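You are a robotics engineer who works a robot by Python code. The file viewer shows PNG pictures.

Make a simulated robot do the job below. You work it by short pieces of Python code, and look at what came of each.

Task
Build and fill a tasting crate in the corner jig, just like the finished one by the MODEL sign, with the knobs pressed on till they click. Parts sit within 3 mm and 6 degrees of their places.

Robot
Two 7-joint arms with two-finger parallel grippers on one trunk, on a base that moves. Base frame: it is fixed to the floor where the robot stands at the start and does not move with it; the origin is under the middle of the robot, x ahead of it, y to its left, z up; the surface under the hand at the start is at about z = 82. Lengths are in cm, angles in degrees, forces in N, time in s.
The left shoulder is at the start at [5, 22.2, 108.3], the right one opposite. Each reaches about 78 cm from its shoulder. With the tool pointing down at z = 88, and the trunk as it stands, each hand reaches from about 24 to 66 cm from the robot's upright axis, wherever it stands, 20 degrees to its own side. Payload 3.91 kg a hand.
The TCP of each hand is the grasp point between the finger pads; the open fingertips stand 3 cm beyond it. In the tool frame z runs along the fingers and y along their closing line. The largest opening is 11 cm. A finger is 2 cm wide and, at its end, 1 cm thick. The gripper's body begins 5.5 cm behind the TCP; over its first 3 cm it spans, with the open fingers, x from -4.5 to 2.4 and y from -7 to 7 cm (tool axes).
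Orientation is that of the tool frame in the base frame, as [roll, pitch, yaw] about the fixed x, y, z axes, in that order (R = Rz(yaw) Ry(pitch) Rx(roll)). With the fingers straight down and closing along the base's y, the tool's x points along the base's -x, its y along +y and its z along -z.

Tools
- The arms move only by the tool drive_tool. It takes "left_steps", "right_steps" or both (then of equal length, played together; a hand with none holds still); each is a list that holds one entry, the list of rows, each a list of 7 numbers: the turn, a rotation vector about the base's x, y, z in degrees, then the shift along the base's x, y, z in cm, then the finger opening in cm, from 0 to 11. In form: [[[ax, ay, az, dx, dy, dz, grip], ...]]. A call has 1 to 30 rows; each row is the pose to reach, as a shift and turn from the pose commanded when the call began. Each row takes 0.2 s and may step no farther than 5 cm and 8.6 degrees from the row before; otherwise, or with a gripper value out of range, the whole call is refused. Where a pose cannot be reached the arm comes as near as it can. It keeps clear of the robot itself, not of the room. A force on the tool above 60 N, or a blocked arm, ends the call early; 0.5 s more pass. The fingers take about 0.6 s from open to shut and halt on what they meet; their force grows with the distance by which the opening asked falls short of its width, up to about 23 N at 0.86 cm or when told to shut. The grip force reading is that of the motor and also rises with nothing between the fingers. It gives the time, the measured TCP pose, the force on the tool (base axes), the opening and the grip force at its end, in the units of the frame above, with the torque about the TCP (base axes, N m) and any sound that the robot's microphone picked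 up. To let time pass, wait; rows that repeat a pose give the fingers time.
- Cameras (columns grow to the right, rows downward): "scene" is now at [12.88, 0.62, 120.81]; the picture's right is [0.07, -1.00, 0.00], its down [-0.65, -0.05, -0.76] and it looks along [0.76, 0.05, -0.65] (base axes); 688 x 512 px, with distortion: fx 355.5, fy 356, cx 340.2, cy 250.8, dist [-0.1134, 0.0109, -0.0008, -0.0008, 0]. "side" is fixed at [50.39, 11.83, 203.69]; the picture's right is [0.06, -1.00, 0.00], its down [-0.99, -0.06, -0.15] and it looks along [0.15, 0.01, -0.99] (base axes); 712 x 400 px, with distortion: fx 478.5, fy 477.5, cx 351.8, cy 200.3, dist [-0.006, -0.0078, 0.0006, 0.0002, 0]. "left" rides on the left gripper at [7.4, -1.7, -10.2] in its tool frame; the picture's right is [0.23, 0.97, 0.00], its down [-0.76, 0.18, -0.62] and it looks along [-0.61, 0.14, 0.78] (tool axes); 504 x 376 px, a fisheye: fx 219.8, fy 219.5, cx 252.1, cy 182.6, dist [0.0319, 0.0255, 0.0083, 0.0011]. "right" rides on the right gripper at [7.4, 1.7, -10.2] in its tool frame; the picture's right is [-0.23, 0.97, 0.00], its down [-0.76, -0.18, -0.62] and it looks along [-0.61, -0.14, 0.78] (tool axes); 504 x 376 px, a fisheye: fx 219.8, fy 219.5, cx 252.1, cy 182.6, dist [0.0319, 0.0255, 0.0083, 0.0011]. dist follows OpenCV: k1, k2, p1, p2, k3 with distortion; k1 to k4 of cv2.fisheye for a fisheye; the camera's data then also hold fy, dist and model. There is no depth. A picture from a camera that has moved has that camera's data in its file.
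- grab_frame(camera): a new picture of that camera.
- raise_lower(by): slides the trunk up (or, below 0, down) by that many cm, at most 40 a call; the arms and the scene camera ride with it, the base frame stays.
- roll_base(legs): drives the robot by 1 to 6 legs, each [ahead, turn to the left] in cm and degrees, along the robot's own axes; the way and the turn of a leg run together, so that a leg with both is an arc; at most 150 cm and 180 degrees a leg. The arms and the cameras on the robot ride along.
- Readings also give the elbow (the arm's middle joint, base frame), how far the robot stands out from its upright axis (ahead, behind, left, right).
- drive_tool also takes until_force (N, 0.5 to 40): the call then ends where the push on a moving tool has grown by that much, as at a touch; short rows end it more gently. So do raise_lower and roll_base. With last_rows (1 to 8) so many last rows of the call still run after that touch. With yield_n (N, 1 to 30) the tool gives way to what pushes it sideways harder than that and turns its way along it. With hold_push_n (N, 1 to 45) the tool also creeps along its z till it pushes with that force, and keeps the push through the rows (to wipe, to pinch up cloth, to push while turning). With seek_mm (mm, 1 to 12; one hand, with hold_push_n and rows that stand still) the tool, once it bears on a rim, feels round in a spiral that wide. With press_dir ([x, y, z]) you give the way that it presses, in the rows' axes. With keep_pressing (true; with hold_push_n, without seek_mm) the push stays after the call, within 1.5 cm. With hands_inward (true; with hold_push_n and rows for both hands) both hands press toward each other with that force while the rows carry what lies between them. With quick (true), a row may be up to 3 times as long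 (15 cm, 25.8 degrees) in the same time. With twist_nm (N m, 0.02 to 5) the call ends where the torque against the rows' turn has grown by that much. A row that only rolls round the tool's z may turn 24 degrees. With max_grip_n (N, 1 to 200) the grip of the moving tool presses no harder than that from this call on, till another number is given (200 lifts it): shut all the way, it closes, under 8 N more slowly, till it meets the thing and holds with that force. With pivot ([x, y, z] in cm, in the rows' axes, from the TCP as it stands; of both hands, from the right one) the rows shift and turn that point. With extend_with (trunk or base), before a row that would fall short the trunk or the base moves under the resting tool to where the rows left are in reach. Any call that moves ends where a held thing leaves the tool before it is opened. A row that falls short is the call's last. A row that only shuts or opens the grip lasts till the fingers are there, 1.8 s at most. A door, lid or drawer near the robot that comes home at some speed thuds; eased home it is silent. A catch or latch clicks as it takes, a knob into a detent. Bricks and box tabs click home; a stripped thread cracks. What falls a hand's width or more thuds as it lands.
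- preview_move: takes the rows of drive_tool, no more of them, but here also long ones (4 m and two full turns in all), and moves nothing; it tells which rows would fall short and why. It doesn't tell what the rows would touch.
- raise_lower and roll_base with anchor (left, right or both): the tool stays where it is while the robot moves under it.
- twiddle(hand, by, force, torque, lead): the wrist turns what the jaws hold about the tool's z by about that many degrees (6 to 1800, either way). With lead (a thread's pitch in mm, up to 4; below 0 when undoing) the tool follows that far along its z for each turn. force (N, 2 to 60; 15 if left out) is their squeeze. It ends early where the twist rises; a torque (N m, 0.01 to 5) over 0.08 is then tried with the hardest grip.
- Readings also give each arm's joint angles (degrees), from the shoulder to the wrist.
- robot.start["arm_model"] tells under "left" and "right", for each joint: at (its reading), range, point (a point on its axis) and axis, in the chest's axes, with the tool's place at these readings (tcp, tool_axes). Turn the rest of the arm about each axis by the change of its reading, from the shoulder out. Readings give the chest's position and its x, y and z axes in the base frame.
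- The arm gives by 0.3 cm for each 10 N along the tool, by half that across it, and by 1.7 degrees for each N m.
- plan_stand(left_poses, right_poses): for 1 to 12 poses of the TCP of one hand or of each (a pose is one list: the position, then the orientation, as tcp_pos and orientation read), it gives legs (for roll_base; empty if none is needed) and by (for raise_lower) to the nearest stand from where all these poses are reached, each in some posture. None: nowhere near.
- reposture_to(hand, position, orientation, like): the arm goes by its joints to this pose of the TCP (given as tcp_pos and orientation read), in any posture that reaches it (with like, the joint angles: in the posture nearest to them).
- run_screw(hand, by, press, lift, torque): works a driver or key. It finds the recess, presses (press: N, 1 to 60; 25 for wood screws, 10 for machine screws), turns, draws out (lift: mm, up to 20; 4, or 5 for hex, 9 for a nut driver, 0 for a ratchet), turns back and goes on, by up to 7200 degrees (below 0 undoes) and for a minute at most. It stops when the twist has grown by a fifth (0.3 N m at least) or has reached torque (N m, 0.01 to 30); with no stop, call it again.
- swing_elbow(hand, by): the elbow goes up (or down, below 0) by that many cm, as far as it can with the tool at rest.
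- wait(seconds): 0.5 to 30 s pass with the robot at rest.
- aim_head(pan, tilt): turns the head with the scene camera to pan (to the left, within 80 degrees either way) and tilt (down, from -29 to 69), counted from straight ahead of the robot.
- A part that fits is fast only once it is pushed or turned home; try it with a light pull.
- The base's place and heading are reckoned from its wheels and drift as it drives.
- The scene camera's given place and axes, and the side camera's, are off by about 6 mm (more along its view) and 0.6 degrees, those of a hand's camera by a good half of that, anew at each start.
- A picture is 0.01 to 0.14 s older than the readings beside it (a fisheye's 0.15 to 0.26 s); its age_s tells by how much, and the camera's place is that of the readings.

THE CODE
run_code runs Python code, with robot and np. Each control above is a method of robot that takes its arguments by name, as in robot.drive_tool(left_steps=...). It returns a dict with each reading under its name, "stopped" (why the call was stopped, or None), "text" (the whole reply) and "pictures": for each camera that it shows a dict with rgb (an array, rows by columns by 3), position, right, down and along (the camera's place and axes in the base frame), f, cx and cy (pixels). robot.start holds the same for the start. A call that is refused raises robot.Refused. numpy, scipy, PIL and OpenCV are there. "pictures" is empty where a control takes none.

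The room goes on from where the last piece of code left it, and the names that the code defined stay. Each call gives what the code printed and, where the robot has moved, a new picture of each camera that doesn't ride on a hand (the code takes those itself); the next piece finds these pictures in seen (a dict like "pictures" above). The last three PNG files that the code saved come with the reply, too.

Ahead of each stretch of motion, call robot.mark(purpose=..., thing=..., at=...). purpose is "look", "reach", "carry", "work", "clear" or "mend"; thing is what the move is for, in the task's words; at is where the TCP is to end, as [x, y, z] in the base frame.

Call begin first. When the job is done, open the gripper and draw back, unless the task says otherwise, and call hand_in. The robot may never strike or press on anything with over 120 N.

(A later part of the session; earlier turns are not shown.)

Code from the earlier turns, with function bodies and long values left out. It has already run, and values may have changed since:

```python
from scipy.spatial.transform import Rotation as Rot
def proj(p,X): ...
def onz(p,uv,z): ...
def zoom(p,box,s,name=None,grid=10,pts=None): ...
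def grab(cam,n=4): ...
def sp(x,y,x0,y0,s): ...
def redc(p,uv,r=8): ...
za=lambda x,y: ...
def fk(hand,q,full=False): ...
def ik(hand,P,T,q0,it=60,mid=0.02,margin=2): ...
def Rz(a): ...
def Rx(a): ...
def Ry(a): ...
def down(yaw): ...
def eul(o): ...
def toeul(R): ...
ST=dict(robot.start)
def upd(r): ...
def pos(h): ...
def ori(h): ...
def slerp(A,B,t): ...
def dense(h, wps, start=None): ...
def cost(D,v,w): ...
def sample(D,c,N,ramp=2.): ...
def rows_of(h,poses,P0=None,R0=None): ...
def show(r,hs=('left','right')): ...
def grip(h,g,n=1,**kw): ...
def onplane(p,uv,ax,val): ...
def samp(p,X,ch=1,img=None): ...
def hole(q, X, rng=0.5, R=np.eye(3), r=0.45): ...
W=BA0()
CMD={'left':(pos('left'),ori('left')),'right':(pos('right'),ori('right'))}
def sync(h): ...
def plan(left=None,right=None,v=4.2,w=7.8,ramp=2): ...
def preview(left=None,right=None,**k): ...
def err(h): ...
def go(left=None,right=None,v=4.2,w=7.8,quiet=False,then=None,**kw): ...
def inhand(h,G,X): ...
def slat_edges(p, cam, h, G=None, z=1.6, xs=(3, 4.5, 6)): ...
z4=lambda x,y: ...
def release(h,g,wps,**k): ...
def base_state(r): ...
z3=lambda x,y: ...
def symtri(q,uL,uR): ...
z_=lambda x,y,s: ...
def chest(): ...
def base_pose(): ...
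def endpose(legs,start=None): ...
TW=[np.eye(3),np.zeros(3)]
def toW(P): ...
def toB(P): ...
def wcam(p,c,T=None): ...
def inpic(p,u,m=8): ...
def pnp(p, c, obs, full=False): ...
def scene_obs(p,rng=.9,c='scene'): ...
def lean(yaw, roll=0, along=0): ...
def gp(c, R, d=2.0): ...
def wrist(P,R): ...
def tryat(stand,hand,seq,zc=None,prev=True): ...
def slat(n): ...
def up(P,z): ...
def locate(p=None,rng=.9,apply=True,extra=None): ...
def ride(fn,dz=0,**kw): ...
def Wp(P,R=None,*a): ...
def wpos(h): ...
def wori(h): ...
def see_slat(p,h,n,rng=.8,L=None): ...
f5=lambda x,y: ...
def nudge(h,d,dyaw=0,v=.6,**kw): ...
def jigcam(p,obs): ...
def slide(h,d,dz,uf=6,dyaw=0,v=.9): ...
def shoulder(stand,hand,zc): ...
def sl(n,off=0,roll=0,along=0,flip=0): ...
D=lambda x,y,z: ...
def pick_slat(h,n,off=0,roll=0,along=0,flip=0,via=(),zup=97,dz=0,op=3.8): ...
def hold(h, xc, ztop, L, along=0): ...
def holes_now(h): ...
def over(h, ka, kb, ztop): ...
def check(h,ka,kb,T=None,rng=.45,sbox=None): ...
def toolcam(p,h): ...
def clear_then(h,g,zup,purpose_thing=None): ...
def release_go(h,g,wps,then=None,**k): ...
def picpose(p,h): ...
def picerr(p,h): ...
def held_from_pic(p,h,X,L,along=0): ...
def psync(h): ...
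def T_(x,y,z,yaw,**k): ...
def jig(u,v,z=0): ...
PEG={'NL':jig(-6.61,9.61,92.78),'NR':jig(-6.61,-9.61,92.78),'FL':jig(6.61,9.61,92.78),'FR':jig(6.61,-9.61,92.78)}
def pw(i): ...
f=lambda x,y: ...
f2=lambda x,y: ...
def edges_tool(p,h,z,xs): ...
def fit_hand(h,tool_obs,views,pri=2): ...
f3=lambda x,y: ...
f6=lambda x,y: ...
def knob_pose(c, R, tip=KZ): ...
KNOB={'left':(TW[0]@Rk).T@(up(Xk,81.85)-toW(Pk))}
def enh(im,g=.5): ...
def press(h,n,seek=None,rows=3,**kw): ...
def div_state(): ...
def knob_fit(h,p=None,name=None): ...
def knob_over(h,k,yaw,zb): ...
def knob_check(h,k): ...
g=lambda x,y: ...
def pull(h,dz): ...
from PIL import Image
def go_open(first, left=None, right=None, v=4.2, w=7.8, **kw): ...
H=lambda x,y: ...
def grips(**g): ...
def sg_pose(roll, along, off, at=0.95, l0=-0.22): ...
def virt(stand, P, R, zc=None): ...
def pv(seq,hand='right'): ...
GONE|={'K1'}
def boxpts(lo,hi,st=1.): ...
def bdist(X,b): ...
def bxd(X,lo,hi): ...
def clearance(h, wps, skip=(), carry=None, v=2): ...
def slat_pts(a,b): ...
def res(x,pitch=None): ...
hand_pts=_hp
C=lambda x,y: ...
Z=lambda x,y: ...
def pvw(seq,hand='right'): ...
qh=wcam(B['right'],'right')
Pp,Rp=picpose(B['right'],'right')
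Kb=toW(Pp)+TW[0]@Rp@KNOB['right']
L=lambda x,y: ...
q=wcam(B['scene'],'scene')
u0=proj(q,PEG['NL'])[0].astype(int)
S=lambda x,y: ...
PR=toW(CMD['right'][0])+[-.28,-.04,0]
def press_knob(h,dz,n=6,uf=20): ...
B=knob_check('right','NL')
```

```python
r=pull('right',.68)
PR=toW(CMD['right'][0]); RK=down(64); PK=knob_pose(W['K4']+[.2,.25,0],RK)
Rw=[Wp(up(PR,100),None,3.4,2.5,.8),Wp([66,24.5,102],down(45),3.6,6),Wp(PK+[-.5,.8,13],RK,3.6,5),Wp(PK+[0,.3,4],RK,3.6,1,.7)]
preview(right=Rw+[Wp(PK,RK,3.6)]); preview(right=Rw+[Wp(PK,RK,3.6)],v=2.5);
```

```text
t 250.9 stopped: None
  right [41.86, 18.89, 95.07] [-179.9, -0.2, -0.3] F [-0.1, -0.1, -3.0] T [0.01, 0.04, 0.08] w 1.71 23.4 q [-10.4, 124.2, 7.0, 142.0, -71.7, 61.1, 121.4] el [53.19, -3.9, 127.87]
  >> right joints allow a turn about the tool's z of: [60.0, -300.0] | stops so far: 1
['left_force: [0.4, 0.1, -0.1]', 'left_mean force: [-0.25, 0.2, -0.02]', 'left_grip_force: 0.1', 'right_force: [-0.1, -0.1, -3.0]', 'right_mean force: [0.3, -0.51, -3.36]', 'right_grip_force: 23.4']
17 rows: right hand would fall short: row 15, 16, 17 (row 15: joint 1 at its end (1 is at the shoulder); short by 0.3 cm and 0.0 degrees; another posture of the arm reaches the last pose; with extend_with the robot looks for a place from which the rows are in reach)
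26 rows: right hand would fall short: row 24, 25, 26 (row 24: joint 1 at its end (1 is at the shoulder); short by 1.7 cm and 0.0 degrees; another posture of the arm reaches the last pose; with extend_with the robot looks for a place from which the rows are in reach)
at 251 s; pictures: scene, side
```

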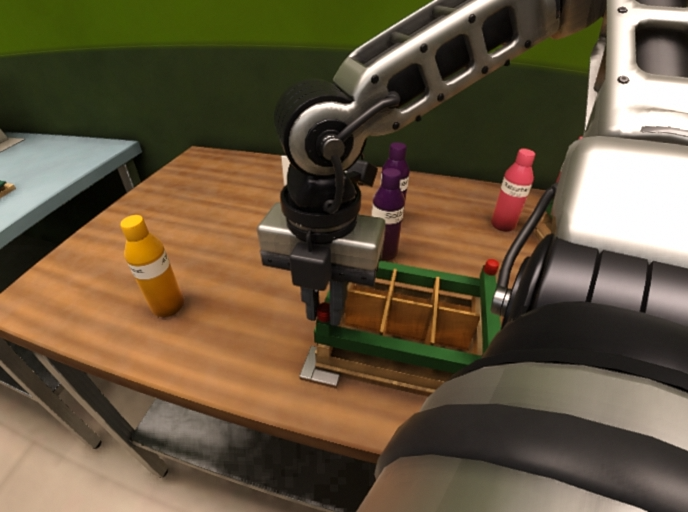

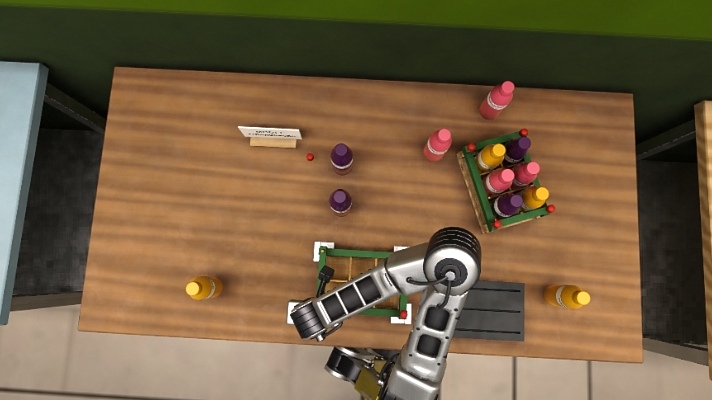

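```python
def toC(P,R):
    c0,R0=chest(); return R0.T@(toB(P)-c0),R0.T@TW[0].T@R
def fkW(h,q):
    o=fk(h,q,True); c0,R0=chest(); return toW(c0+R0@o[0]),TW[0]@R0@o[1],toW(c0+np.array(o[2])@R0.T)
def jpath(h,qa,qb,n=9):
    for t in np.linspace(0,1,n):
        P,R,J=fkW(h,qa+(qb-qa)*t); X=np.vstack(list(hand_pts(h,3.6).values()))@R.T+P
        print('%.2f'%t,P.round(1),'tilt %.0f'%np.degrees(np.arccos(-R[2,2])),'low %.1f'%X[:,2].min(),'elbow',J[3].round(0))
qa,e,a=ik('right',*toC(np.array([50,20.5,104.]),down(15)),np.array(ST['right_joint angles']),150); print(qa.round(),e,a)
for like in([100,62,-85,50,-100,105,-15],[120,62,-105,50,-90,100,-15],[85,62,-65,50,-110,105,-15]):
    qb,e,a=ik('right',*toC(PK+[-1,.8,18],RK),np.array(like,float),150); print(qb.round(),e,a); jpath('right',qa,qb)
```

```text
[  3. 119.   6. 123. -60.  82.  85.] 0.0005658414763906504 0.0012735482542229673
[ 102.   59.  -84.   36. -100.  105.  -19.] 0.0006831452087891723 0.0015665003118419509
code120:9: RuntimeWarning: invalid value encountered in arccos
  print('%.2f'%t,P.round(1),'tilt %.0f'%np.degrees(np.arccos(-R[2,2])),'low %.1f'%X[:,2].min(),'elbow',J[3].round(0))
0.00 [ 50.   20.5 104. ] tilt nan low 101.0 elbow [ 53.  -8. 126.]
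0.12 [ 57.3  20.4 105.3] tilt 8 low 102.0 elbow [ 54. -11. 122.]
0.25 [ 63.5  19.4 104.7] tilt 13 low 101.1 elbow [ 55. -12. 118.]
0.38 [ 68.3  18.9 102.5] tilt 16 low 98.8 elbow [ 56. -11. 114.]
0.50 [71.7 19.4 99.8] tilt 16 low 96.1 elbow [ 57.  -8. 111.]
0.62 [74.  20.9 97.7] tilt 15 low 94.0 elbow [ 58.  -5. 110.]
0.75 [75.6 22.9 97.1] tilt 12 low 93.5 elbow [ 59.  -1. 110.]
0.88 [77.2 24.6 98.8] tilt 7 low 95.5 elbow [ 58.   3. 112.]
1.00 [ 78.7  25.2 103.2] tilt nan low 100.2 elbow [ 58.   7. 115.]
[ 111.   58. -106.   36.  -85.  100.  -19.] 0.0014646799004140582 0.003386178821395907
0.00 [ 50.   20.5 104. ] tilt nan low 101.0 elbow [ 53.  -8. 126.]
0.12 [ 56.9  20.  104.5] tilt 8 low 101.1 elbow [ 54. -11. 122.]
0.25 [ 62.6  19.1 102.9] tilt 14 low 99.3 elbow [ 55. -12. 118.]
0.38 [66.7 19.  99.9] tilt 18 low 96.1 elbow [ 56. -11. 114.]
0.50 [69.4 20.  96.7] tilt 20 low 92.8 elbow [ 57.  -8. 111.]
0.62 [71.4 22.  94.5] tilt 19 low 90.7 elbow [ 58.  -4. 110.]
0.75 [73.3 24.  94.4] tilt 16 low 90.7 elbow [ 59.  -0. 111.]
0.88 [75.8 25.4 97.2] tilt 9 low 93.7 elbow [ 58.   4. 113.]
1.00 [ 78.7  25.2 103.2] tilt nan low 100.2 elbow [ 57.   7. 117.]
[  95.   58.  -64.   36. -113.  109.  -20.] 0.0012944680230590826 0.0025859855053018636
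0.00 [ 50.   20.5 104. ] tilt nan low 101.0 elbow [ 53.  -8. 126.]
0.12 [ 57.5  20.8 106. ] tilt 8 low 102.6 elbow [ 54. -11. 122.]
0.25 [ 64.3  19.8 106.3] tilt 13 low 102.6 elbow [ 55. -11. 118.]
0.38 [ 69.6  19.  104.8] tilt 16 low 101.1 elbow [ 56. -11. 114.]
0.50 [ 73.5  19.1 102.5] tilt 16 low 98.7 elbow [ 57.  -8. 111.]
0.62 [ 76.   20.2 100.3] tilt 14 low 96.7 elbow [ 58.  -5. 110.]
0.75 [77.4 22.  99.3] tilt 11 low 95.8 elbow [ 58.  -1. 109.]
0.88 [ 78.3  23.9 100.2] tilt 6 low 96.9 elbow [ 58.   4. 111.]
1.00 [ 78.7  25.2 103.2] tilt nan low 100.2 elbow [ 58.   8. 114.]
at 251 s; pictures: none, as the robot has not moved
```

```python
PA=np.array([46,21,105.]); RA=down(10)
qa,e,a=ik('right',*toC(PA,RA),np.array(ST['right_joint angles']),150); print(qa.round(),e,a)
for PB,RB in((np.array([76,28,107.]),lean(64,-8,-6)),(np.array([74,30,106.]),lean(64,-6,-6))):
  for like in([100,58,-64,45,-113,105,-20],[115,58,-85,45,-100,105,-20]):
    qb,e,a=ik('right',*toC(PB,RB),np.array(like,float),150); print(qb.round(),e,a); jpath('right',qa,qb)
```

```text
[  0. 124.  13. 127. -55.  79.  96.] 2.6841141002942235e-05 8.616388421297472e-05
[  96.   61.  -65.   56. -113.  109.   -7.] 0.00016000312529910644 0.00035716445544608805
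0.00 [ 46.  21. 105.] tilt nan low 102.0 elbow [ 52.  -7. 128.]
0.12 [ 53.3  21.4 107.5] tilt 9 low 104.0 elbow [ 53. -10. 124.]
0.25 [ 59.9  20.7 108.2] tilt 14 low 104.5 elbow [ 54. -12. 120.]
0.38 [ 65.3  19.9 107.3] tilt 17 low 103.6 elbow [ 56. -12. 116.]
0.50 [ 69.4  20.1 105.5] tilt 18 low 101.7 elbow [ 57. -10. 113.]
0.62 [ 72.2  21.5 103.6] tilt 16 low 100.0 elbow [ 58.  -7. 111.]
0.75 [ 74.   23.7 102.8] tilt 13 low 99.3 elbow [ 58.  -3. 110.]
0.88 [ 75.2  26.1 103.8] tilt 9 low 100.7 elbow [ 59.   2. 111.]
1.00 [ 76.  28. 107.] tilt 10 low 103.5 elbow [ 58.   6. 114.]
[ 108.   63.  -88.   56. -101.  103.   -5.] 0.00027360405201189814 0.0006677232169411144
0.00 [ 46.  21. 105.] tilt nan low 102.0 elbow [ 52.  -7. 128.]
0.12 [ 53.2  21.  107. ] tilt 8 low 103.5 elbow [ 53. -11. 124.]
0.25 [ 59.5  20.2 107. ] tilt 14 low 103.3 elbow [ 54. -12. 120.]
0.38 [ 64.4  19.7 105.4] tilt 17 low 101.6 elbow [ 55. -12. 116.]
0.50 [ 68.   20.5 103. ] tilt 18 low 99.2 elbow [ 57. -10. 113.]
0.62 [ 70.4  22.3 101.1] tilt 16 low 97.3 elbow [ 58.  -7. 111.]
0.75 [ 72.3  24.8 100.7] tilt 12 low 97.1 elbow [ 58.  -3. 111.]
0.88 [ 74.   27.  102.5] tilt 8 low 99.3 elbow [ 59.   1. 113.]
1.00 [ 76.  28. 107.] tilt 10 low 103.5 elbow [ 58.   5. 116.]
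[  93.   60.  -64.   58. -111.  109.   -3.] 8.384014519157893e-05 0.0002110733743774189
0.00 [ 46.  21. 105.] tilt nan low 102.0 elbow [ 52.  -7. 128.]
0.12 [ 53.   21.4 107.2] tilt 8 low 103.8 elbow [ 53. -10. 124.]
0.25 [ 59.3  20.8 107.8] tilt 14 low 104.2 elbow [ 55. -12. 120.]
0.38 [ 64.5  20.3 106.8] tilt 17 low 103.1 elbow [ 56. -11. 116.]
0.50 [ 68.3  20.8 104.9] tilt 17 low 101.1 elbow [ 57.  -9. 113.]
0.62 [ 70.8  22.4 103. ] tilt 16 low 99.3 elbow [ 58.  -6. 110.]
0.75 [ 72.4  24.9 102.2] tilt 13 low 98.6 elbow [ 58.  -2. 110.]
0.88 [ 73.4  27.7 103. ] tilt 9 low 99.8 elbow [ 58.   2. 111.]
1.00 [ 74.  30. 106.] tilt 8 low 102.6 elbow [ 58.   6. 113.]
[106.  62. -87.  58. -99. 103.  -1.] 0.0007169882294640904 0.001413714486626123
0.00 [ 46.  21. 105.] tilt nan low 102.0 elbow [ 52.  -7. 128.]
0.12 [ 52.9  21.  106.8] tilt 8 low 103.4 elbow [ 53. -10. 124.]
0.25 [ 58.9  20.3 106.7] tilt 14 low 103.0 elbow [ 54. -12. 120.]
0.38 [ 63.6  20.1 105. ] tilt 17 low 101.2 elbow [ 56. -12. 116.]
0.50 [ 66.8  21.1 102.6] tilt 18 low 98.8 elbow [ 57. -10. 113.]
0.62 [ 69.   23.2 100.6] tilt 17 low 96.8 elbow [ 58.  -6. 111.]
0.75 [ 70.6  26.  100.1] tilt 13 low 96.5 elbow [ 58.  -2. 111.]
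0.88 [ 72.2  28.5 101.7] tilt 8 low 98.4 elbow [ 58.   2. 112.]
1.00 [ 74.  30. 106.] tilt 8 low 102.6 elbow [ 58.   5. 116.]
at 251 s; pictures: none, as the robot has not moved
```

```python
PB,RB=np.array([76,28.5,107.]),lean(64,-8,-6)
robot.mark(purpose='clear',thing='knob',at=list(toB(PA)))
r=go_open({'right':3.2},right=[Wp(up(PR,100),None,3.5,2.5,.8),Wp(PA,RA,3.6)])
def rpy(R): return list(map(float,Rot.from_matrix(R).as_euler('xyz',degrees=True)))
if not r['stopped']:
    qa=np.array(ST['right_joint angles']); qb,e,a=ik('right',*toC(PB,RB),np.array([95,58,-62,50,-114,107,-10.]),150); print(qb.round()); jpath('right',qa,qb)
    robot.mark(purpose='reach',thing='knob',at=list(toB(PK)))
    r=upd(robot.reposture_to(hand='right',position=list(map(float,toB(PB))),orientation=rpy(TW[0].T@RB),like=list(map(float,qb)))); show(r,['right'])
    CMD['right']=(toB(PB),TW[0].T@RB); print(err('right'))
    Rw=[Wp(PK+[-.5,1,12],RK,3.6,5),Wp(PK+[0,.3,4],RK,3.6,1,.7)]
    clearance('right',Rw+[Wp(PK,RK,3.6)]); preview(right=Rw+[Wp(PK,RK,3.6)])
```

```text
t 252.9 stopped: None
  right [46.11, 21.03, 105.23] [180.0, 0.1, 9.5] F [0.5, -0.4, -0.8] T [0.04, 0.0, 0.0] w 3.46 0.0 q [0.1, 123.2, 13.4, 126.6, -55.7, 80.2, 96.5] el [52.29, -6.9, 127.94]
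  >> right joints allow a turn about the tool's z of: [90.0, -280.0] | stops so far: 1
  err right [ 0.02 -0.04  0.23] [-0.02  0.1  -0.47]
[  95.   60.  -63.   54. -115.  109.   -7.]
0.00 [ 46.   21.1 105.2] tilt 0 low 102.2 elbow [ 52.  -7. 128.]
0.12 [ 53.4  21.6 107.6] tilt 9 low 104.2 elbow [ 53. -10. 124.]
0.25 [ 60.1  20.8 108.4] tilt 15 low 104.7 elbow [ 55. -12. 120.]
0.38 [ 65.6  20.1 107.5] tilt 18 low 103.7 elbow [ 56. -11. 116.]
0.50 [ 69.7  20.3 105.6] tilt 18 low 101.8 elbow [ 57.  -9. 113.]
0.62 [ 72.5  21.7 103.7] tilt 16 low 100.0 elbow [ 58.  -6. 110.]
0.75 [ 74.3  24.  102.9] tilt 13 low 99.4 elbow [ 58.  -2. 110.]
0.88 [ 75.3  26.5 103.8] tilt 9 low 100.7 elbow [ 58.   2. 111.]
1.00 [ 76.   28.5 107. ] tilt 10 low 103.5 elbow [ 58.   6. 113.]
t 256.7 stopped: None
  right [76.02, 28.64, 107.12] [172.0, -5.7, 64.1] F [1.4, 0.4, -0.6] T [0.01, -0.01, 0.01] w 3.46 0.1 q [93.9, 59.8, -61.5, 54.3, -116.2, 109.9, -7.6] el [57.81, 6.57, 113.53]
  >> stops so far: 1
(array([-0.07,  0.09,  0.12]), array([-0.27,  0.13,  0.13]))
{'P2': (np.float64(1.6), 'body', [80.0, 24.0, 85.0]), 'sign': (np.float64(0.3), 'body', [80.0, 24.0, 85.0])}
9 rows: every row is in reach
at 257 s; pictures: scene, side
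```

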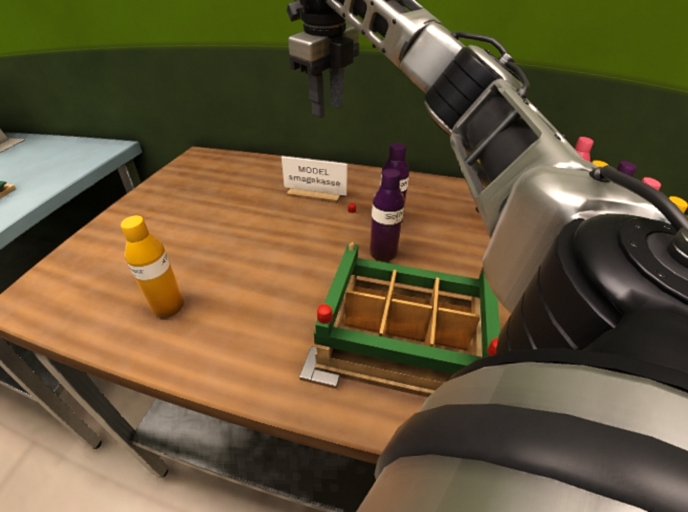

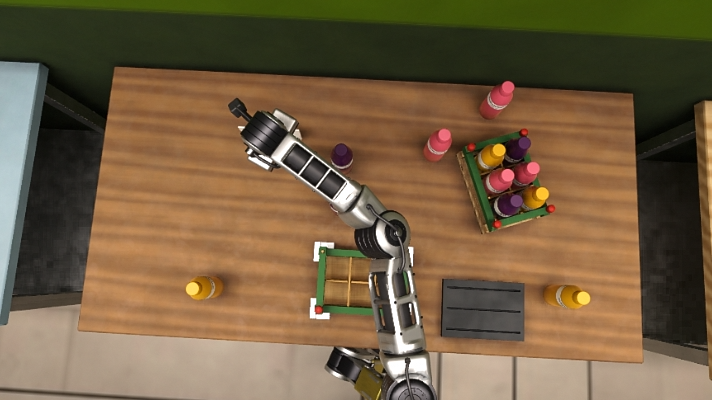

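```python
r=go(right=Rw,v=3.5)
ph=grab('right',6); qh=wcam(ph,'right'); u=proj(qh,W['K4'])[0]; u2=redc(ph,redc(ph,u,18),14); K=onz(qh,u2,82.45)[0]; print('K4',K,W['K4'],picerr(ph,'right'))
zoom(ph,(0,0,504,376),2.5,'a.png',50,[u,u2])
p=grab('scene',8); zoom(p,(270,60,520,290),4.5,'b.png',20);
```

```text
t 258.8 stopped: None
  right [79.6, 24.82, 89.16] [-179.9, -0.1, 63.8] F [0.1, 0.0, -0.1] T [0.01, 0.02, 0.01] w 3.46 0.1 q [73.1, 60.7, -61.2, 39.1, -105.9, 92.2, -19.2] el [58.06, 5.42, 107.59]
  >> right joints allow a turn about the tool's z of: [190.0, -150.0] | stops so far: 1
  err right [-0.22  0.05 -0.09] [ 0.13  0.05 -0.17]
K4 [79.65 24.33 82.45] [79.53 24.17 82.65] (array([-0.04,  0.03, -0.09]), array([ 0.07, -0.09, -0.2 ]))
at 259 s; pictures: scene, side, a.png, b.png
```

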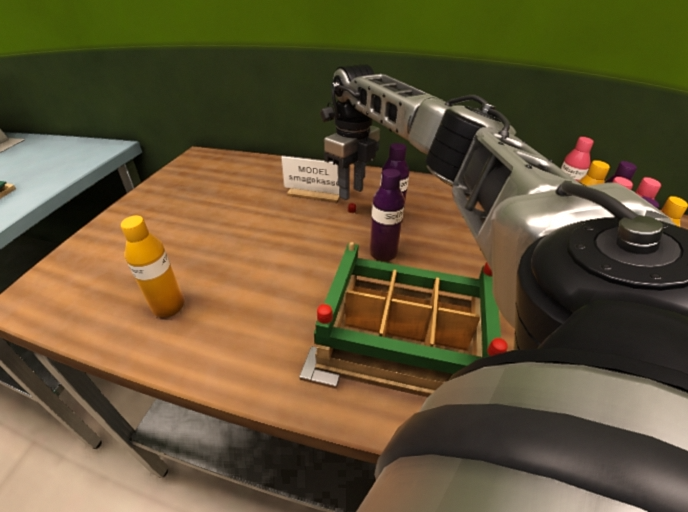

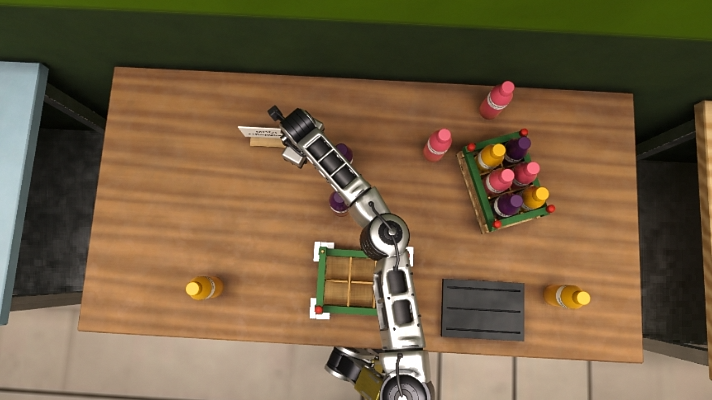

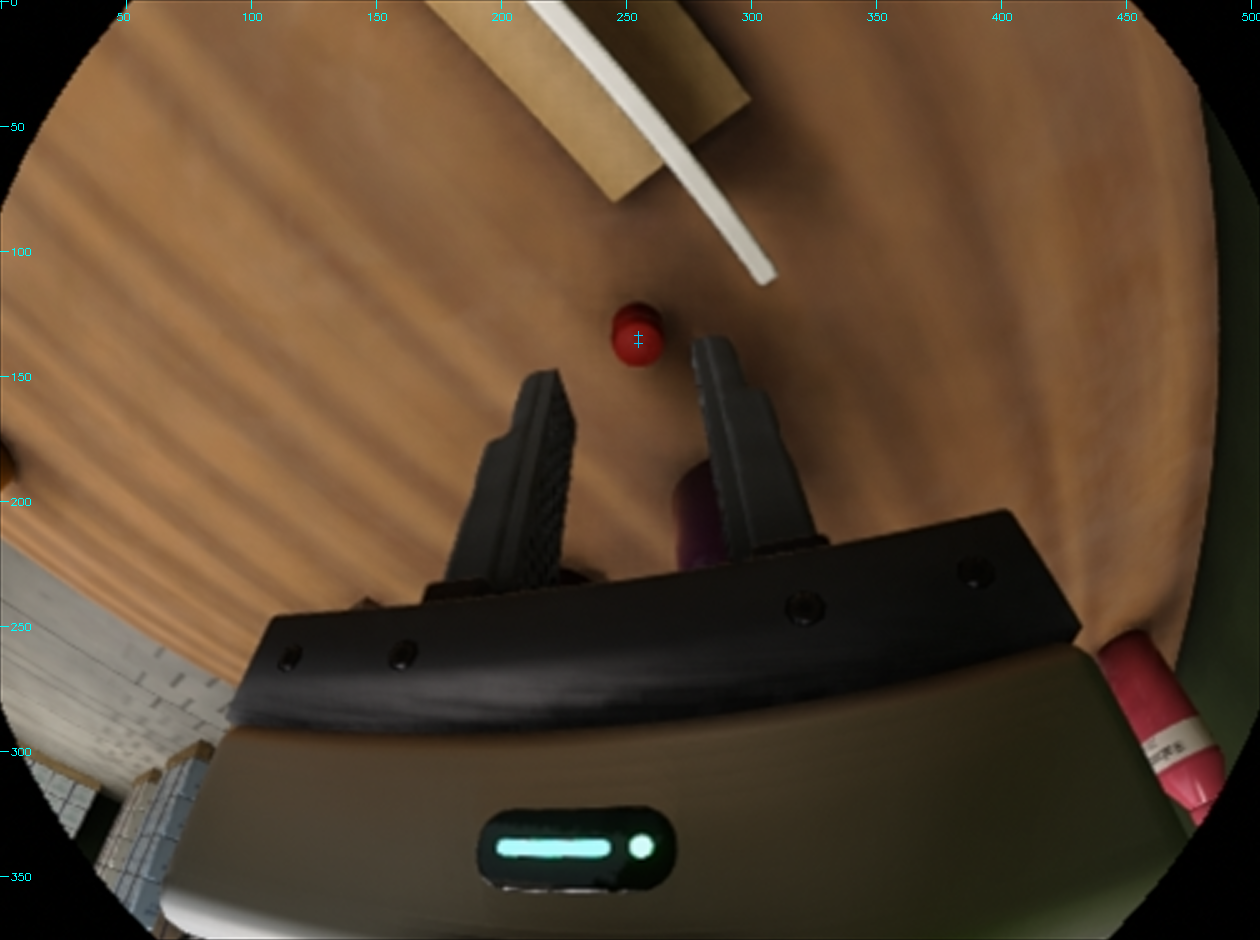

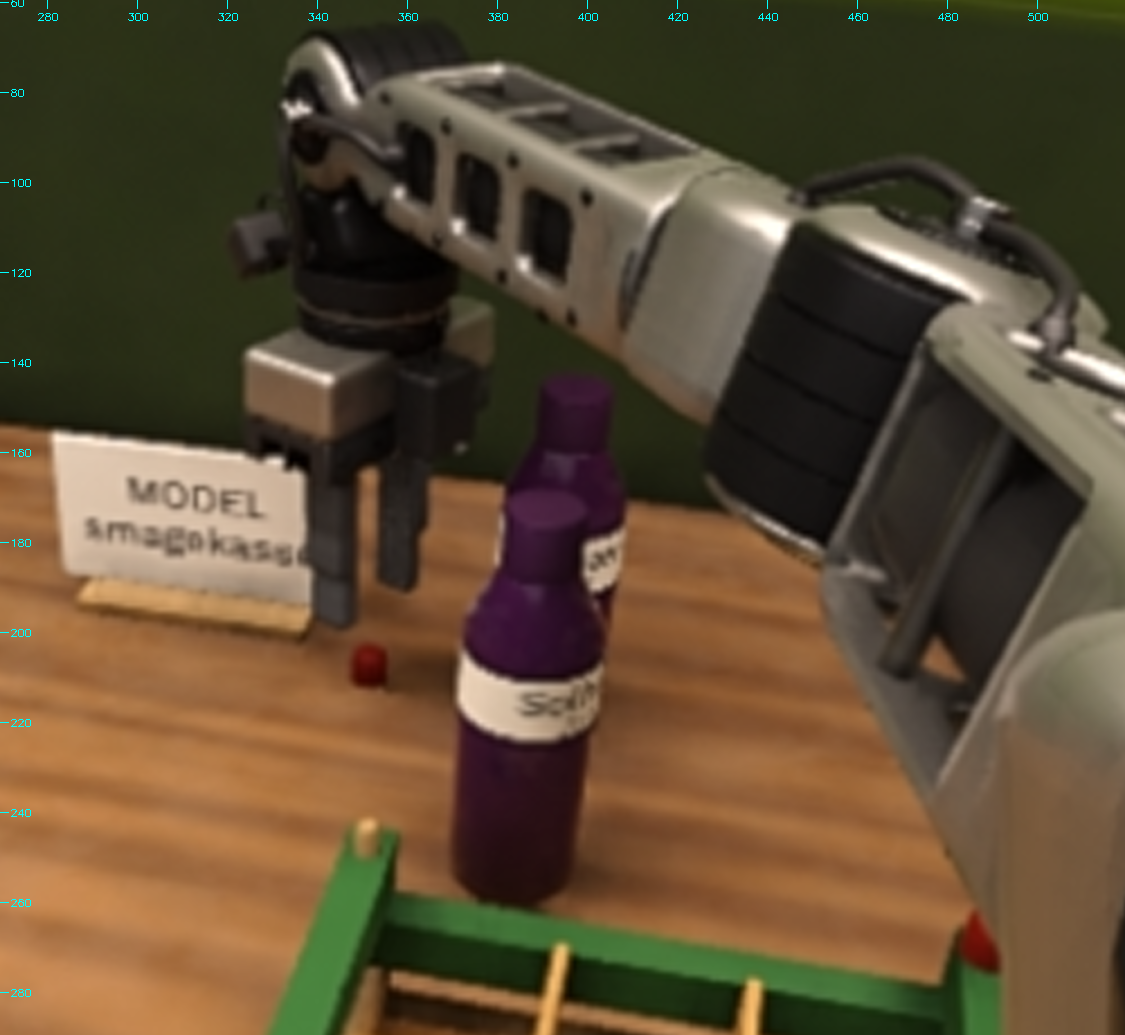

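```python
Sg=onz(qh,np.array([768,280])/2.5,90.2)[0]; e=picerr(ph,'right')[0]; Pg=knob_pose(K,RK)-e*.75-[0,0,.15]; print('sign corner',Sg,'in tool',RK.T@(Sg-Pg))
if (RK.T@(Sg-Pg))[0]>3.2:
    r=go(right=[Wp(Pg+[0,0,2.5],RK,3.5,.5),Wp(Pg,RK,3.3)],v=.7,until_force=4)
    if not r['stopped']: grips(right=0)
    ph=grab('right',6); zz=picpose(ph,'right')[0][2]; print(toW(picpose(ph,'right')[0]))
    KNOB['right']=np.array([0,0,zz+.25-81.85]); KNOB['right']=knob_fit('right',ph,'c.png'); print(KNOB)
```

```text
sign corner [84.4  26.72 90.2 ] in tool [ 4.24  3.18 -5.03]
t 261.0 stopped: None
  right [79.88, 24.37, 85.17] [-179.9, -0.1, 63.8] F [-0.3, 0.0, 0.2] T [0.01, 0.0, -0.01] w 3.4 0.1 q [68.2, 59.8, -61.2, 37.3, -104.2, 87.2, -20.2] el [57.36, 5.76, 105.95]
  >> right joints allow a turn about the tool's z of: [190.0, -150.0] | stops so far: 1
  err right [ 0.11  0.01 -0.  ] [ 0.13  0.05 -0.17]
t 261.6 stopped: None
  right [79.88, 24.37, 85.17] [-179.9, -0.1, 63.8] F [-0.2, -0.3, 0.4] T [-0.02, -0.04, 0.03] w 1.7 22.6 q [68.2, 59.7, -61.2, 37.3, -104.2, 87.2, -20.2] el [57.36, 5.76, 105.95]
  >> right joints allow a turn about the tool's z of: [190.0, -150.0] | stops so far: 1
[79.76 24.34 85.2 ]
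knob shift in hand [-0.3  -0.15] res [-0.63  0.63  0.84 -0.86]
{'left': array([-0.21,  0.  ,  3.51]), 'right': array([-0.3,  0. ,  3.6])}
at 262 s; pictures: scene, side, c.png
```

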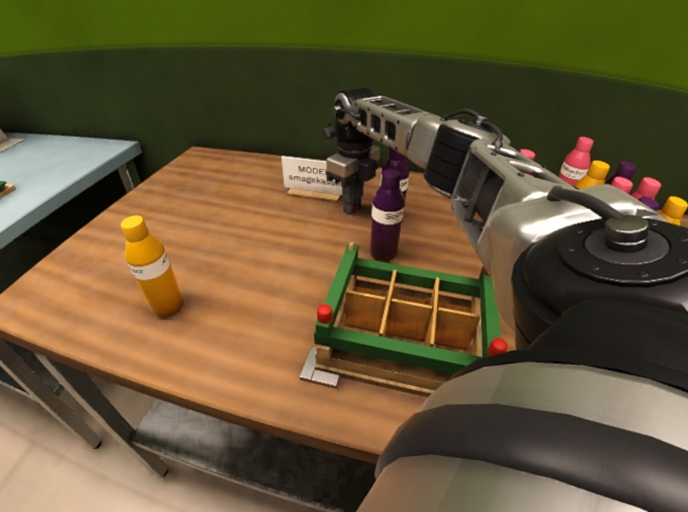

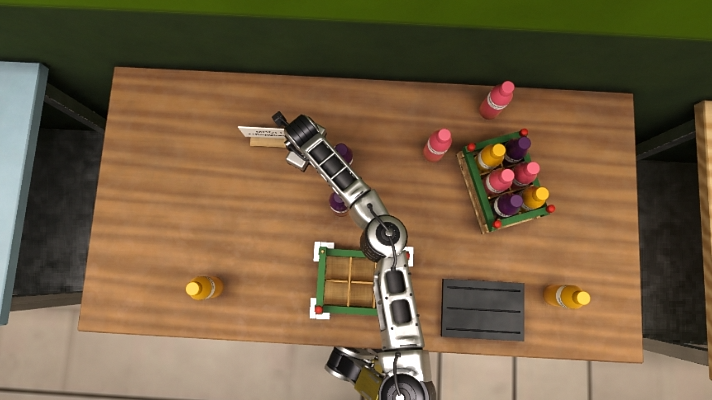

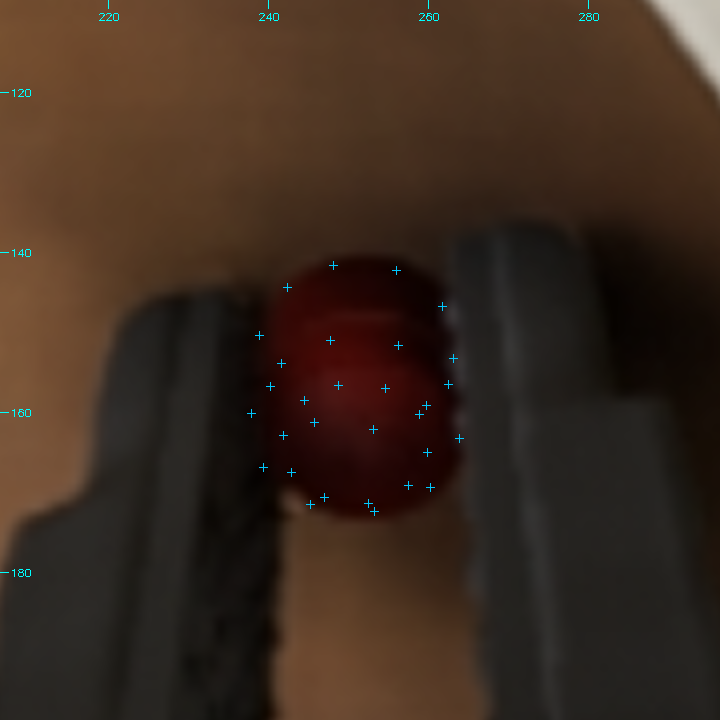

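```python
GONE.add('K4'); PR=toW(CMD['right'][0])
Pk,Rk=knob_over('right','FL',0,93.3); Pk=Pk+[-.1,.32,0]
Rw=[Wp(up(PR,89),None,0,1,.7),Wp([78.5,25.5,99.5],RK,0,5),Wp([62,24.5,100],down(20),0,4),Wp(up(Pk,99)+[.6,.6,0],Rk,0,2),Wp(Pk,Rk,0,1,.6)]
clearance('right',Rw); rr=preview(right=Rw)
if 'every row' in rr['text']:
    robot.mark(purpose='carry',thing='knob',at=list(toB(Pk)))
    r=go(right=Rw); B=knob_check('right','FL'); u0=proj(wcam(B['scene'],'scene'),PEG['FL'])[0].astype(int)
    Image.fromarray(enh(zoom(B['right'],(205,95,305,195),9,None,10),.5)).save('b.png'); Image.fromarray(enh(zoom(B['scene'],(u0[0]-30,u0[1]-40,u0[0]+30,u0[1]+22),14,None,10),.5)).save('a.png')
```

```text
{'P2': (np.float64(1.5), 'body', [80.0, 24.0, 88.0]), 'sign': (np.float64(0.6), 'body', [80.0, 24.0, 86.0]), 'crate': (np.float64(0.4), 'fing', [55.0, 19.0, 97.0])}
15 rows: every row is in reach
t 265.0 stopped: None
  right [55.1, 18.92, 97.07] [-180.0, 0.0, 0.0] F [0.7, -0.2, 0.3] T [-0.02, -0.01, 0.01] w 1.7 22.5 q [65.7, 92.1, -56.7, 120.6, -84.7, 97.2, 97.7] el [56.99, -9.45, 112.14]
  >> right joints allow a turn about the tool's z of: [70.0, -270.0] | stops so far: 1
  err right [-0.1  -0.11  0.17] [ 0.   -0.    0.03]
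knob bottom - peg (by pose) [-0.2   0.36  0.56] (array([-0.11,  0.02,  0.04]), array([ 0.21, -0.06,  0.04]))
at 265 s; pictures: scene, side, b.png, a.png
```

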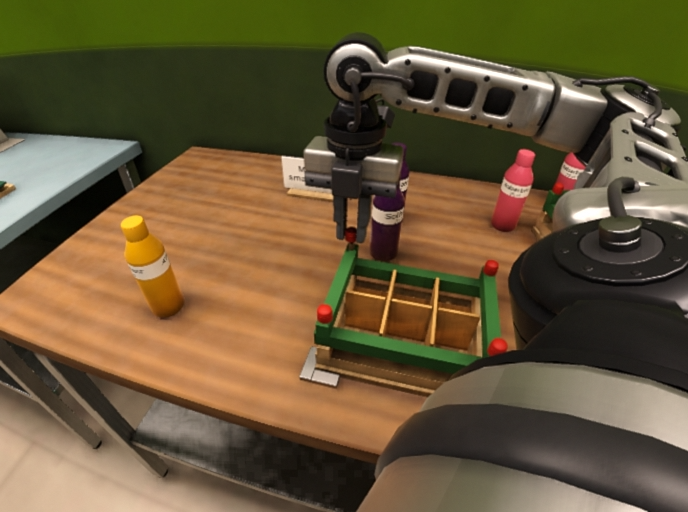

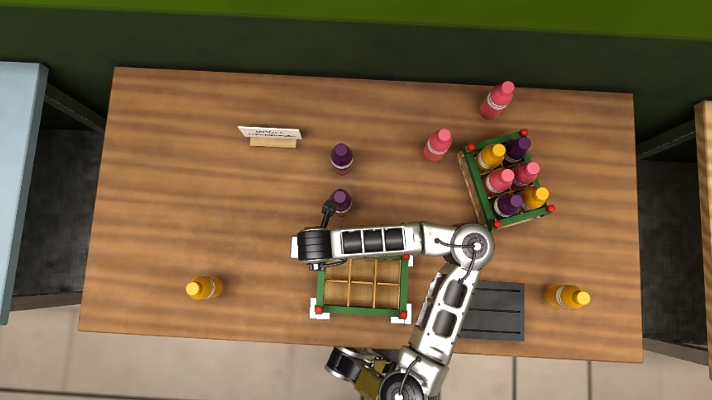

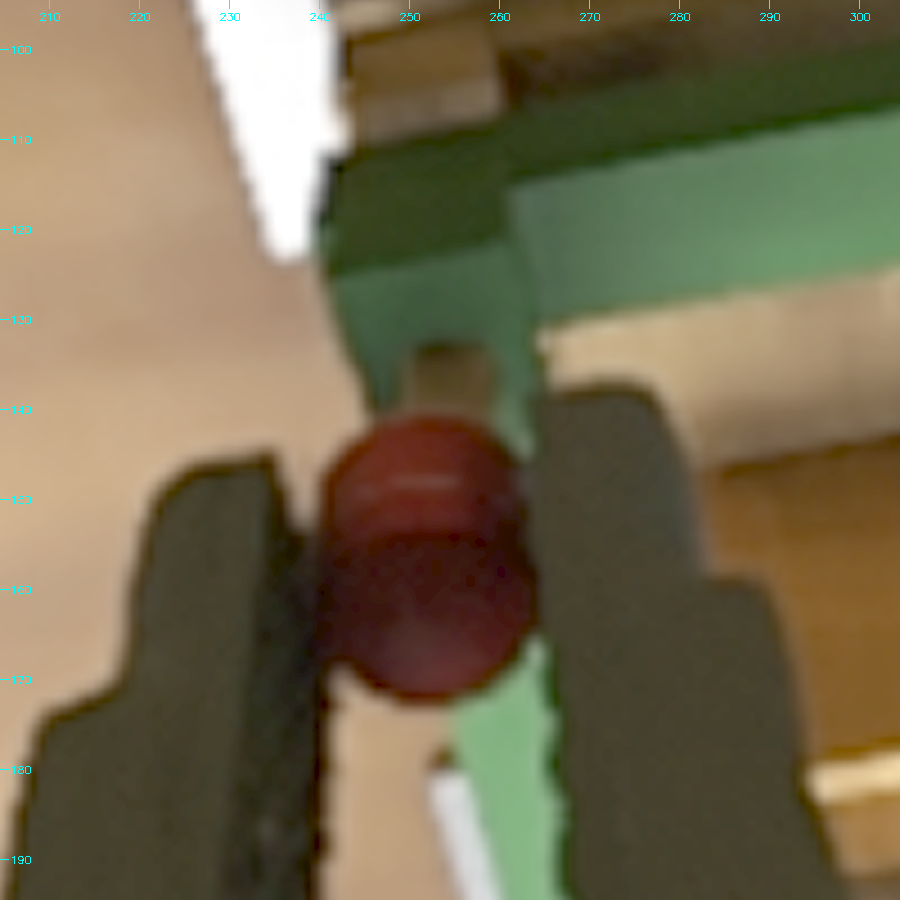

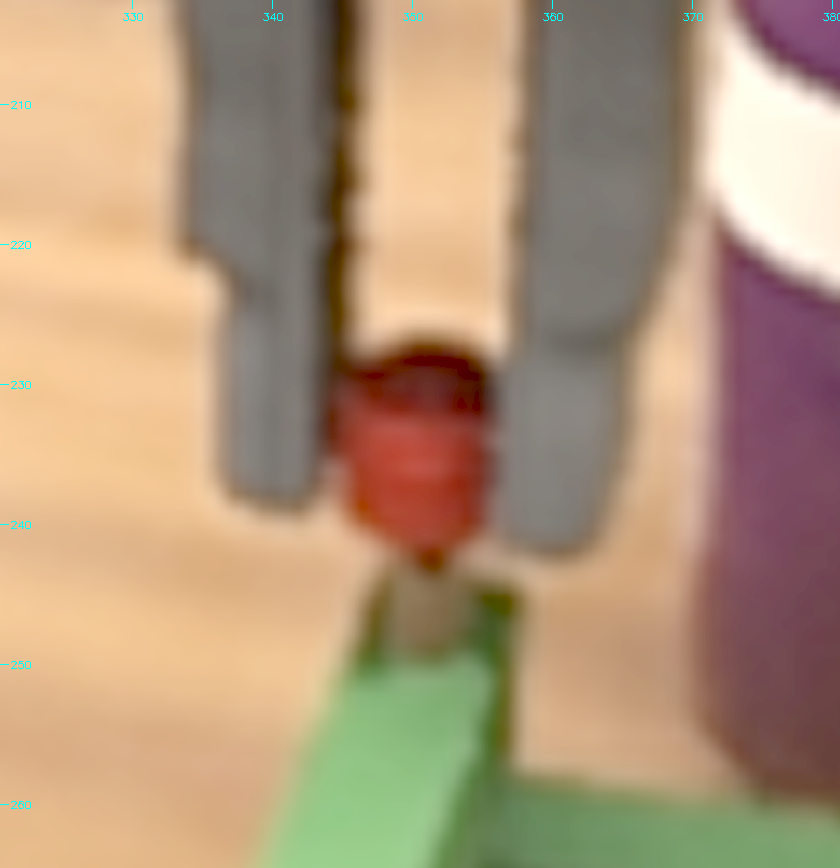

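```python
qh=wcam(B['right'],'right'); Pp,Rp=picpose(B['right'],'right'); Kb=toW(Pp)+TW[0]@Rp@KNOB['right']; print('knob',Kb,'tcp',toW(Pp))
for dz in(0,-.25):
  for n,u in dict(hole_edge=(443,339),c1=(330,277),c2=(508,240)).items(): print(n,onz(qh,L(*u),91.8+dz))
  print('peg',onz(qh,L(450,400),92.1+dz))
  for n,u in dict(lg_out=(700,147),lg_in=(700,296)).items(): print(n,onz(qh,L(*u),89.6+dz))
print('knob front edge',onz(qh,L(415,412),Kb[2]))
q=wcam(B['scene'],'scene'); S=lambda x,y: sp(x,y,u0[0]-30,u0[1]-40,14)
print('scene knob bottom near edge',onz(q,S(420,552),Kb[2]+.25),'top far edge',onz(q,S(425,332),Kb[2]+.25+1.5),'sides',onplane(q,S(338,460),0,54.9),onplane(q,S(497,460),0,54.9),'peg',onplane(q,S(428,620),0,54.9))
```

```text
knob [54.7  19.01 93.34] tcp [55.   18.99 96.94]
hole_edge [[55.48 18.77 91.8 ]]
c1 [[56.26 19.55 91.8 ]]
c2 [[56.25 18.05 91.8 ]]
peg [[55.06 18.81 92.1 ]]
lg_out [[55.88 16.26 89.6 ]]
lg_in [[54.38 16.5  89.6 ]]
hole_edge [[55.37 18.8  91.55]]
c1 [[56.15 19.59 91.55]]
c2 [[56.15 18.07 91.55]]
peg [[54.93 18.84 91.85]]
lg_out [[55.78 16.24 89.35]]
lg_in [[54.26 16.49 89.35]]
knob front edge [[55.64 18.96 93.34]]
scene knob bottom near edge [[54.18 18.58 93.59]] top far edge [[55.76 18.94 95.09]] sides [[54.9 19.6 94. ]] [[54.9  17.99 94.32]] peg [[54.9  18.63 92.16]]
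at 265 s; pictures: none, as the robot has not moved
```

```python
PR=toW(CMD['right'][0])+[.14,-.17,0]
r=go(right=[Wp(PR-[0,0,.3],None,0,.1,.6),Wp(PR-[0,0,1.55],None,0)],v=.3,until_force=5)
B=knob_check('right','FL')
Image.fromarray(enh(zoom(B['right'],(205,95,305,195),9,None,10),.5)).save('b.png'); Image.fromarray(enh(zoom(B['scene'],(u0[0]-30,u0[1]-40,u0[0]+30,u0[1]+22),14,None,10),.5)).save('a.png')
```

```text
t 267.0 stopped: stopped in row 8 (right hand): the force on the tool changed by as much as was asked; the commanded pose now lies on the row's line, as far along as the tool got
  right [55.36, 18.91, 96.16] [-179.8, -0.1, 0.0] F [-0.5, -0.2, 1.0] T [0.03, 0.0, 0.02] w 1.7 22.6 q [64.6, 92.8, -57.5, 120.6, -85.5, 95.4, 96.9] el [56.66, -9.59, 112.31]
  >> right joints allow a turn about the tool's z of: [70.0, -260.0] | stops so far: 1 | stopped in row 8 (right hand): the force on the tool changed by as much as was asked; the commanded pose now lies on the row's line, as far along as the tool got
  err right [0. 0. 0.] [0. 0. 0.]
knob bottom - peg (by pose) [-0.11  0.25 -0.36] (array([-0.19,  0.04, -0.14]), array([ 0.01, -0.05,  0.08]))
at 267 s; pictures: scene, side, b.png, a.png
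```

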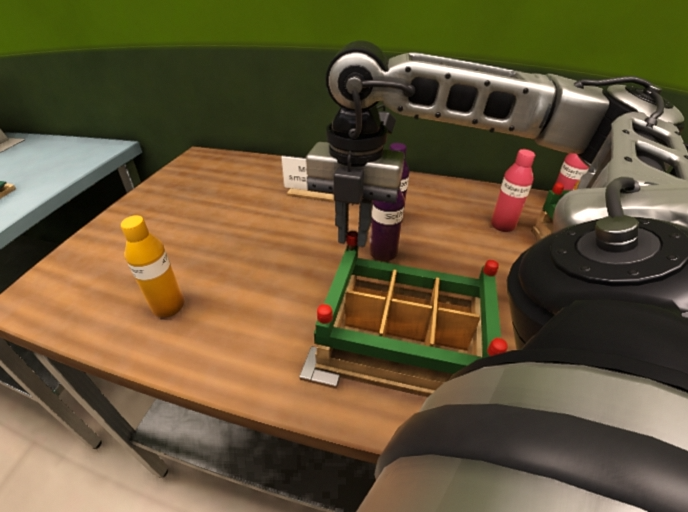

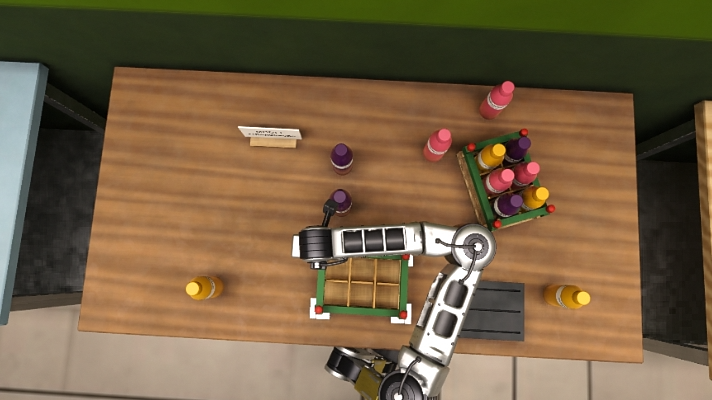

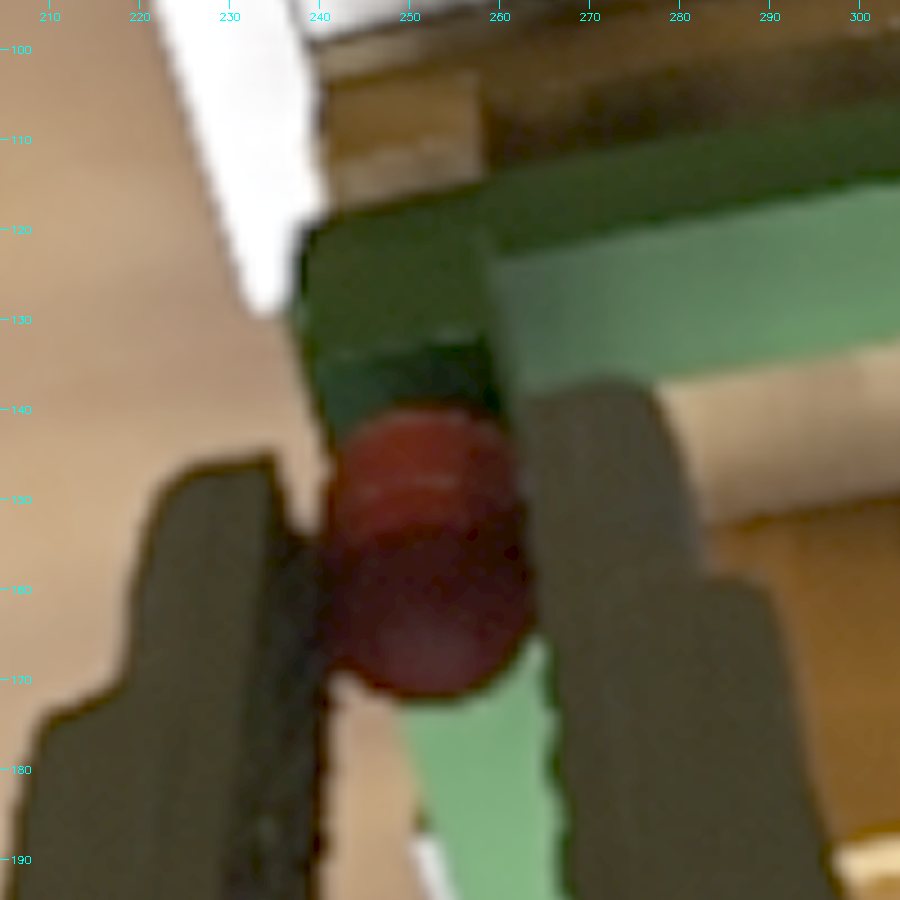

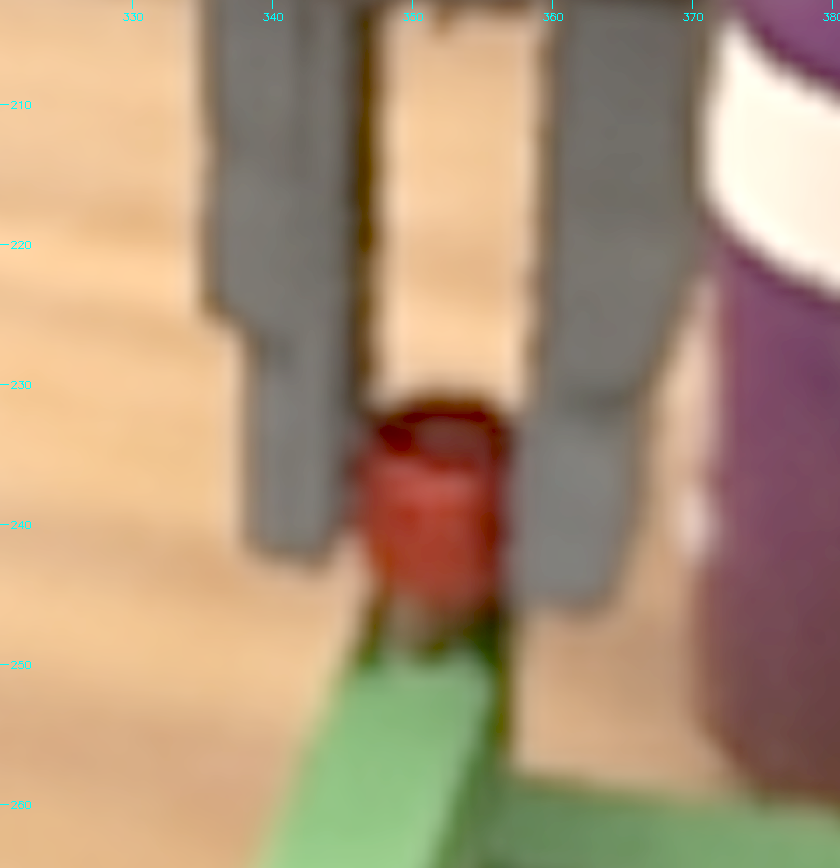

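```python
qh=wcam(B['right'],'right'); Pp,Rp=picpose(B['right'],'right'); Kb=toW(Pp)+TW[0]@Rp@KNOB['right']; print('knob',Kb,'tcp',toW(Pp))
for dz in(0,-.25):
  for n,u in dict(c1=(313,362),c2=(489,335)).items(): print(n,onz(qh,L(*u),91.8+dz))
  for n,u in dict(lg_out=(700,219),lg_in=(700,379)).items(): print(n,onz(qh,L(*u),89.6+dz))
print('knob front edge',onz(qh,L(420,406),Kb[2]))
q=wcam(B['scene'],'scene')
print('scene knob bottom near edge',onz(q,S(438,612),Kb[2]+.25),'top far edge',onz(q,S(442,394),Kb[2]+.25+1.5),'sides',onplane(q,S(357,520),0,54.9),onplane(q,S(513,520),0,54.9))
print([l for l in r['text'].split('\n') if 'force' in l or 'torque' in l])
```

```text
knob [54.79 18.9  92.42] tcp [55.09 18.88 96.02]
c1 [[56.04 19.62 91.8 ]]
c2 [[55.96 18.21 91.8 ]]
lg_out [[55.66 16.31 89.6 ]]
lg_in [[54.07 16.56 89.6 ]]
c1 [[55.93 19.67 91.55]]
c2 [[55.84 18.23 91.55]]
lg_out [[55.55 16.3  89.35]]
lg_in [[53.94 16.56 89.35]]
knob front edge [[55.78 18.8  92.42]]
scene knob bottom near edge [[54.43 18.43 92.67]] top far edge [[56.02 18.81 94.17]] sides [[54.9  19.4  93.28]] [[54.9  17.8  93.61]]
['left_force: [0.4, 0.2, -0.4]', 'left_torque: [-0.02, 0.0, 0.0]', 'left_grip_force: 0.0', 'right_force: [-0.5, -0.2, 1.0]', 'right_torque: [0.03, 0.0, 0.02]', 'right_grip_force: 22.6', "stopped in row 8 (right hand): the force on the tool changed by as much as was asked; the commanded pose now lies on the row's line, as far along as the tool got"]
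at 267 s; pictures: none, as the robot has not moved
```

```python
psync('right'); PR=toW(CMD['right'][0])+[-.15,.06,0]
r=go(right=[Wp(PR-[0,0,.03],None,0,.05,.5),Wp(PR-[0,0,.72],None,0)],v=.22,until_force=5)
B=knob_check('right','FL')
Image.fromarray(enh(zoom(B['right'],(205,95,305,195),9,None,10),.5)).save('b.png'); Image.fromarray(enh(zoom(B['scene'],(u0[0]-30,u0[1]-40,u0[0]+30,u0[1]+22),14,None,10),.5)).save('a.png')
```

```text
t 268.7 stopped: None
  right [55.22, 18.9, 95.49] [-179.9, -0.1, 0.0] F [-0.2, -0.2, -0.3] T [0.0, 0.02, 0.0] w 1.69 22.8 q [63.9, 92.7, -58.1, 121.0, -86.1, 94.3, 97.3] el [56.66, -9.59, 112.31]
  >> right joints allow a turn about the tool's z of: [70.0, -270.0] | stops so far: 1
  err right [ 0.2  -0.11  0.19] [-0.11  0.05 -0.08]
knob bottom - peg (by pose) [ 0.01  0.23 -1.02] (array([ 0.27, -0.06,  0.05]), array([-0.19,  0.  , -0.08]))
at 269 s; pictures: scene, side, b.png, a.png
```

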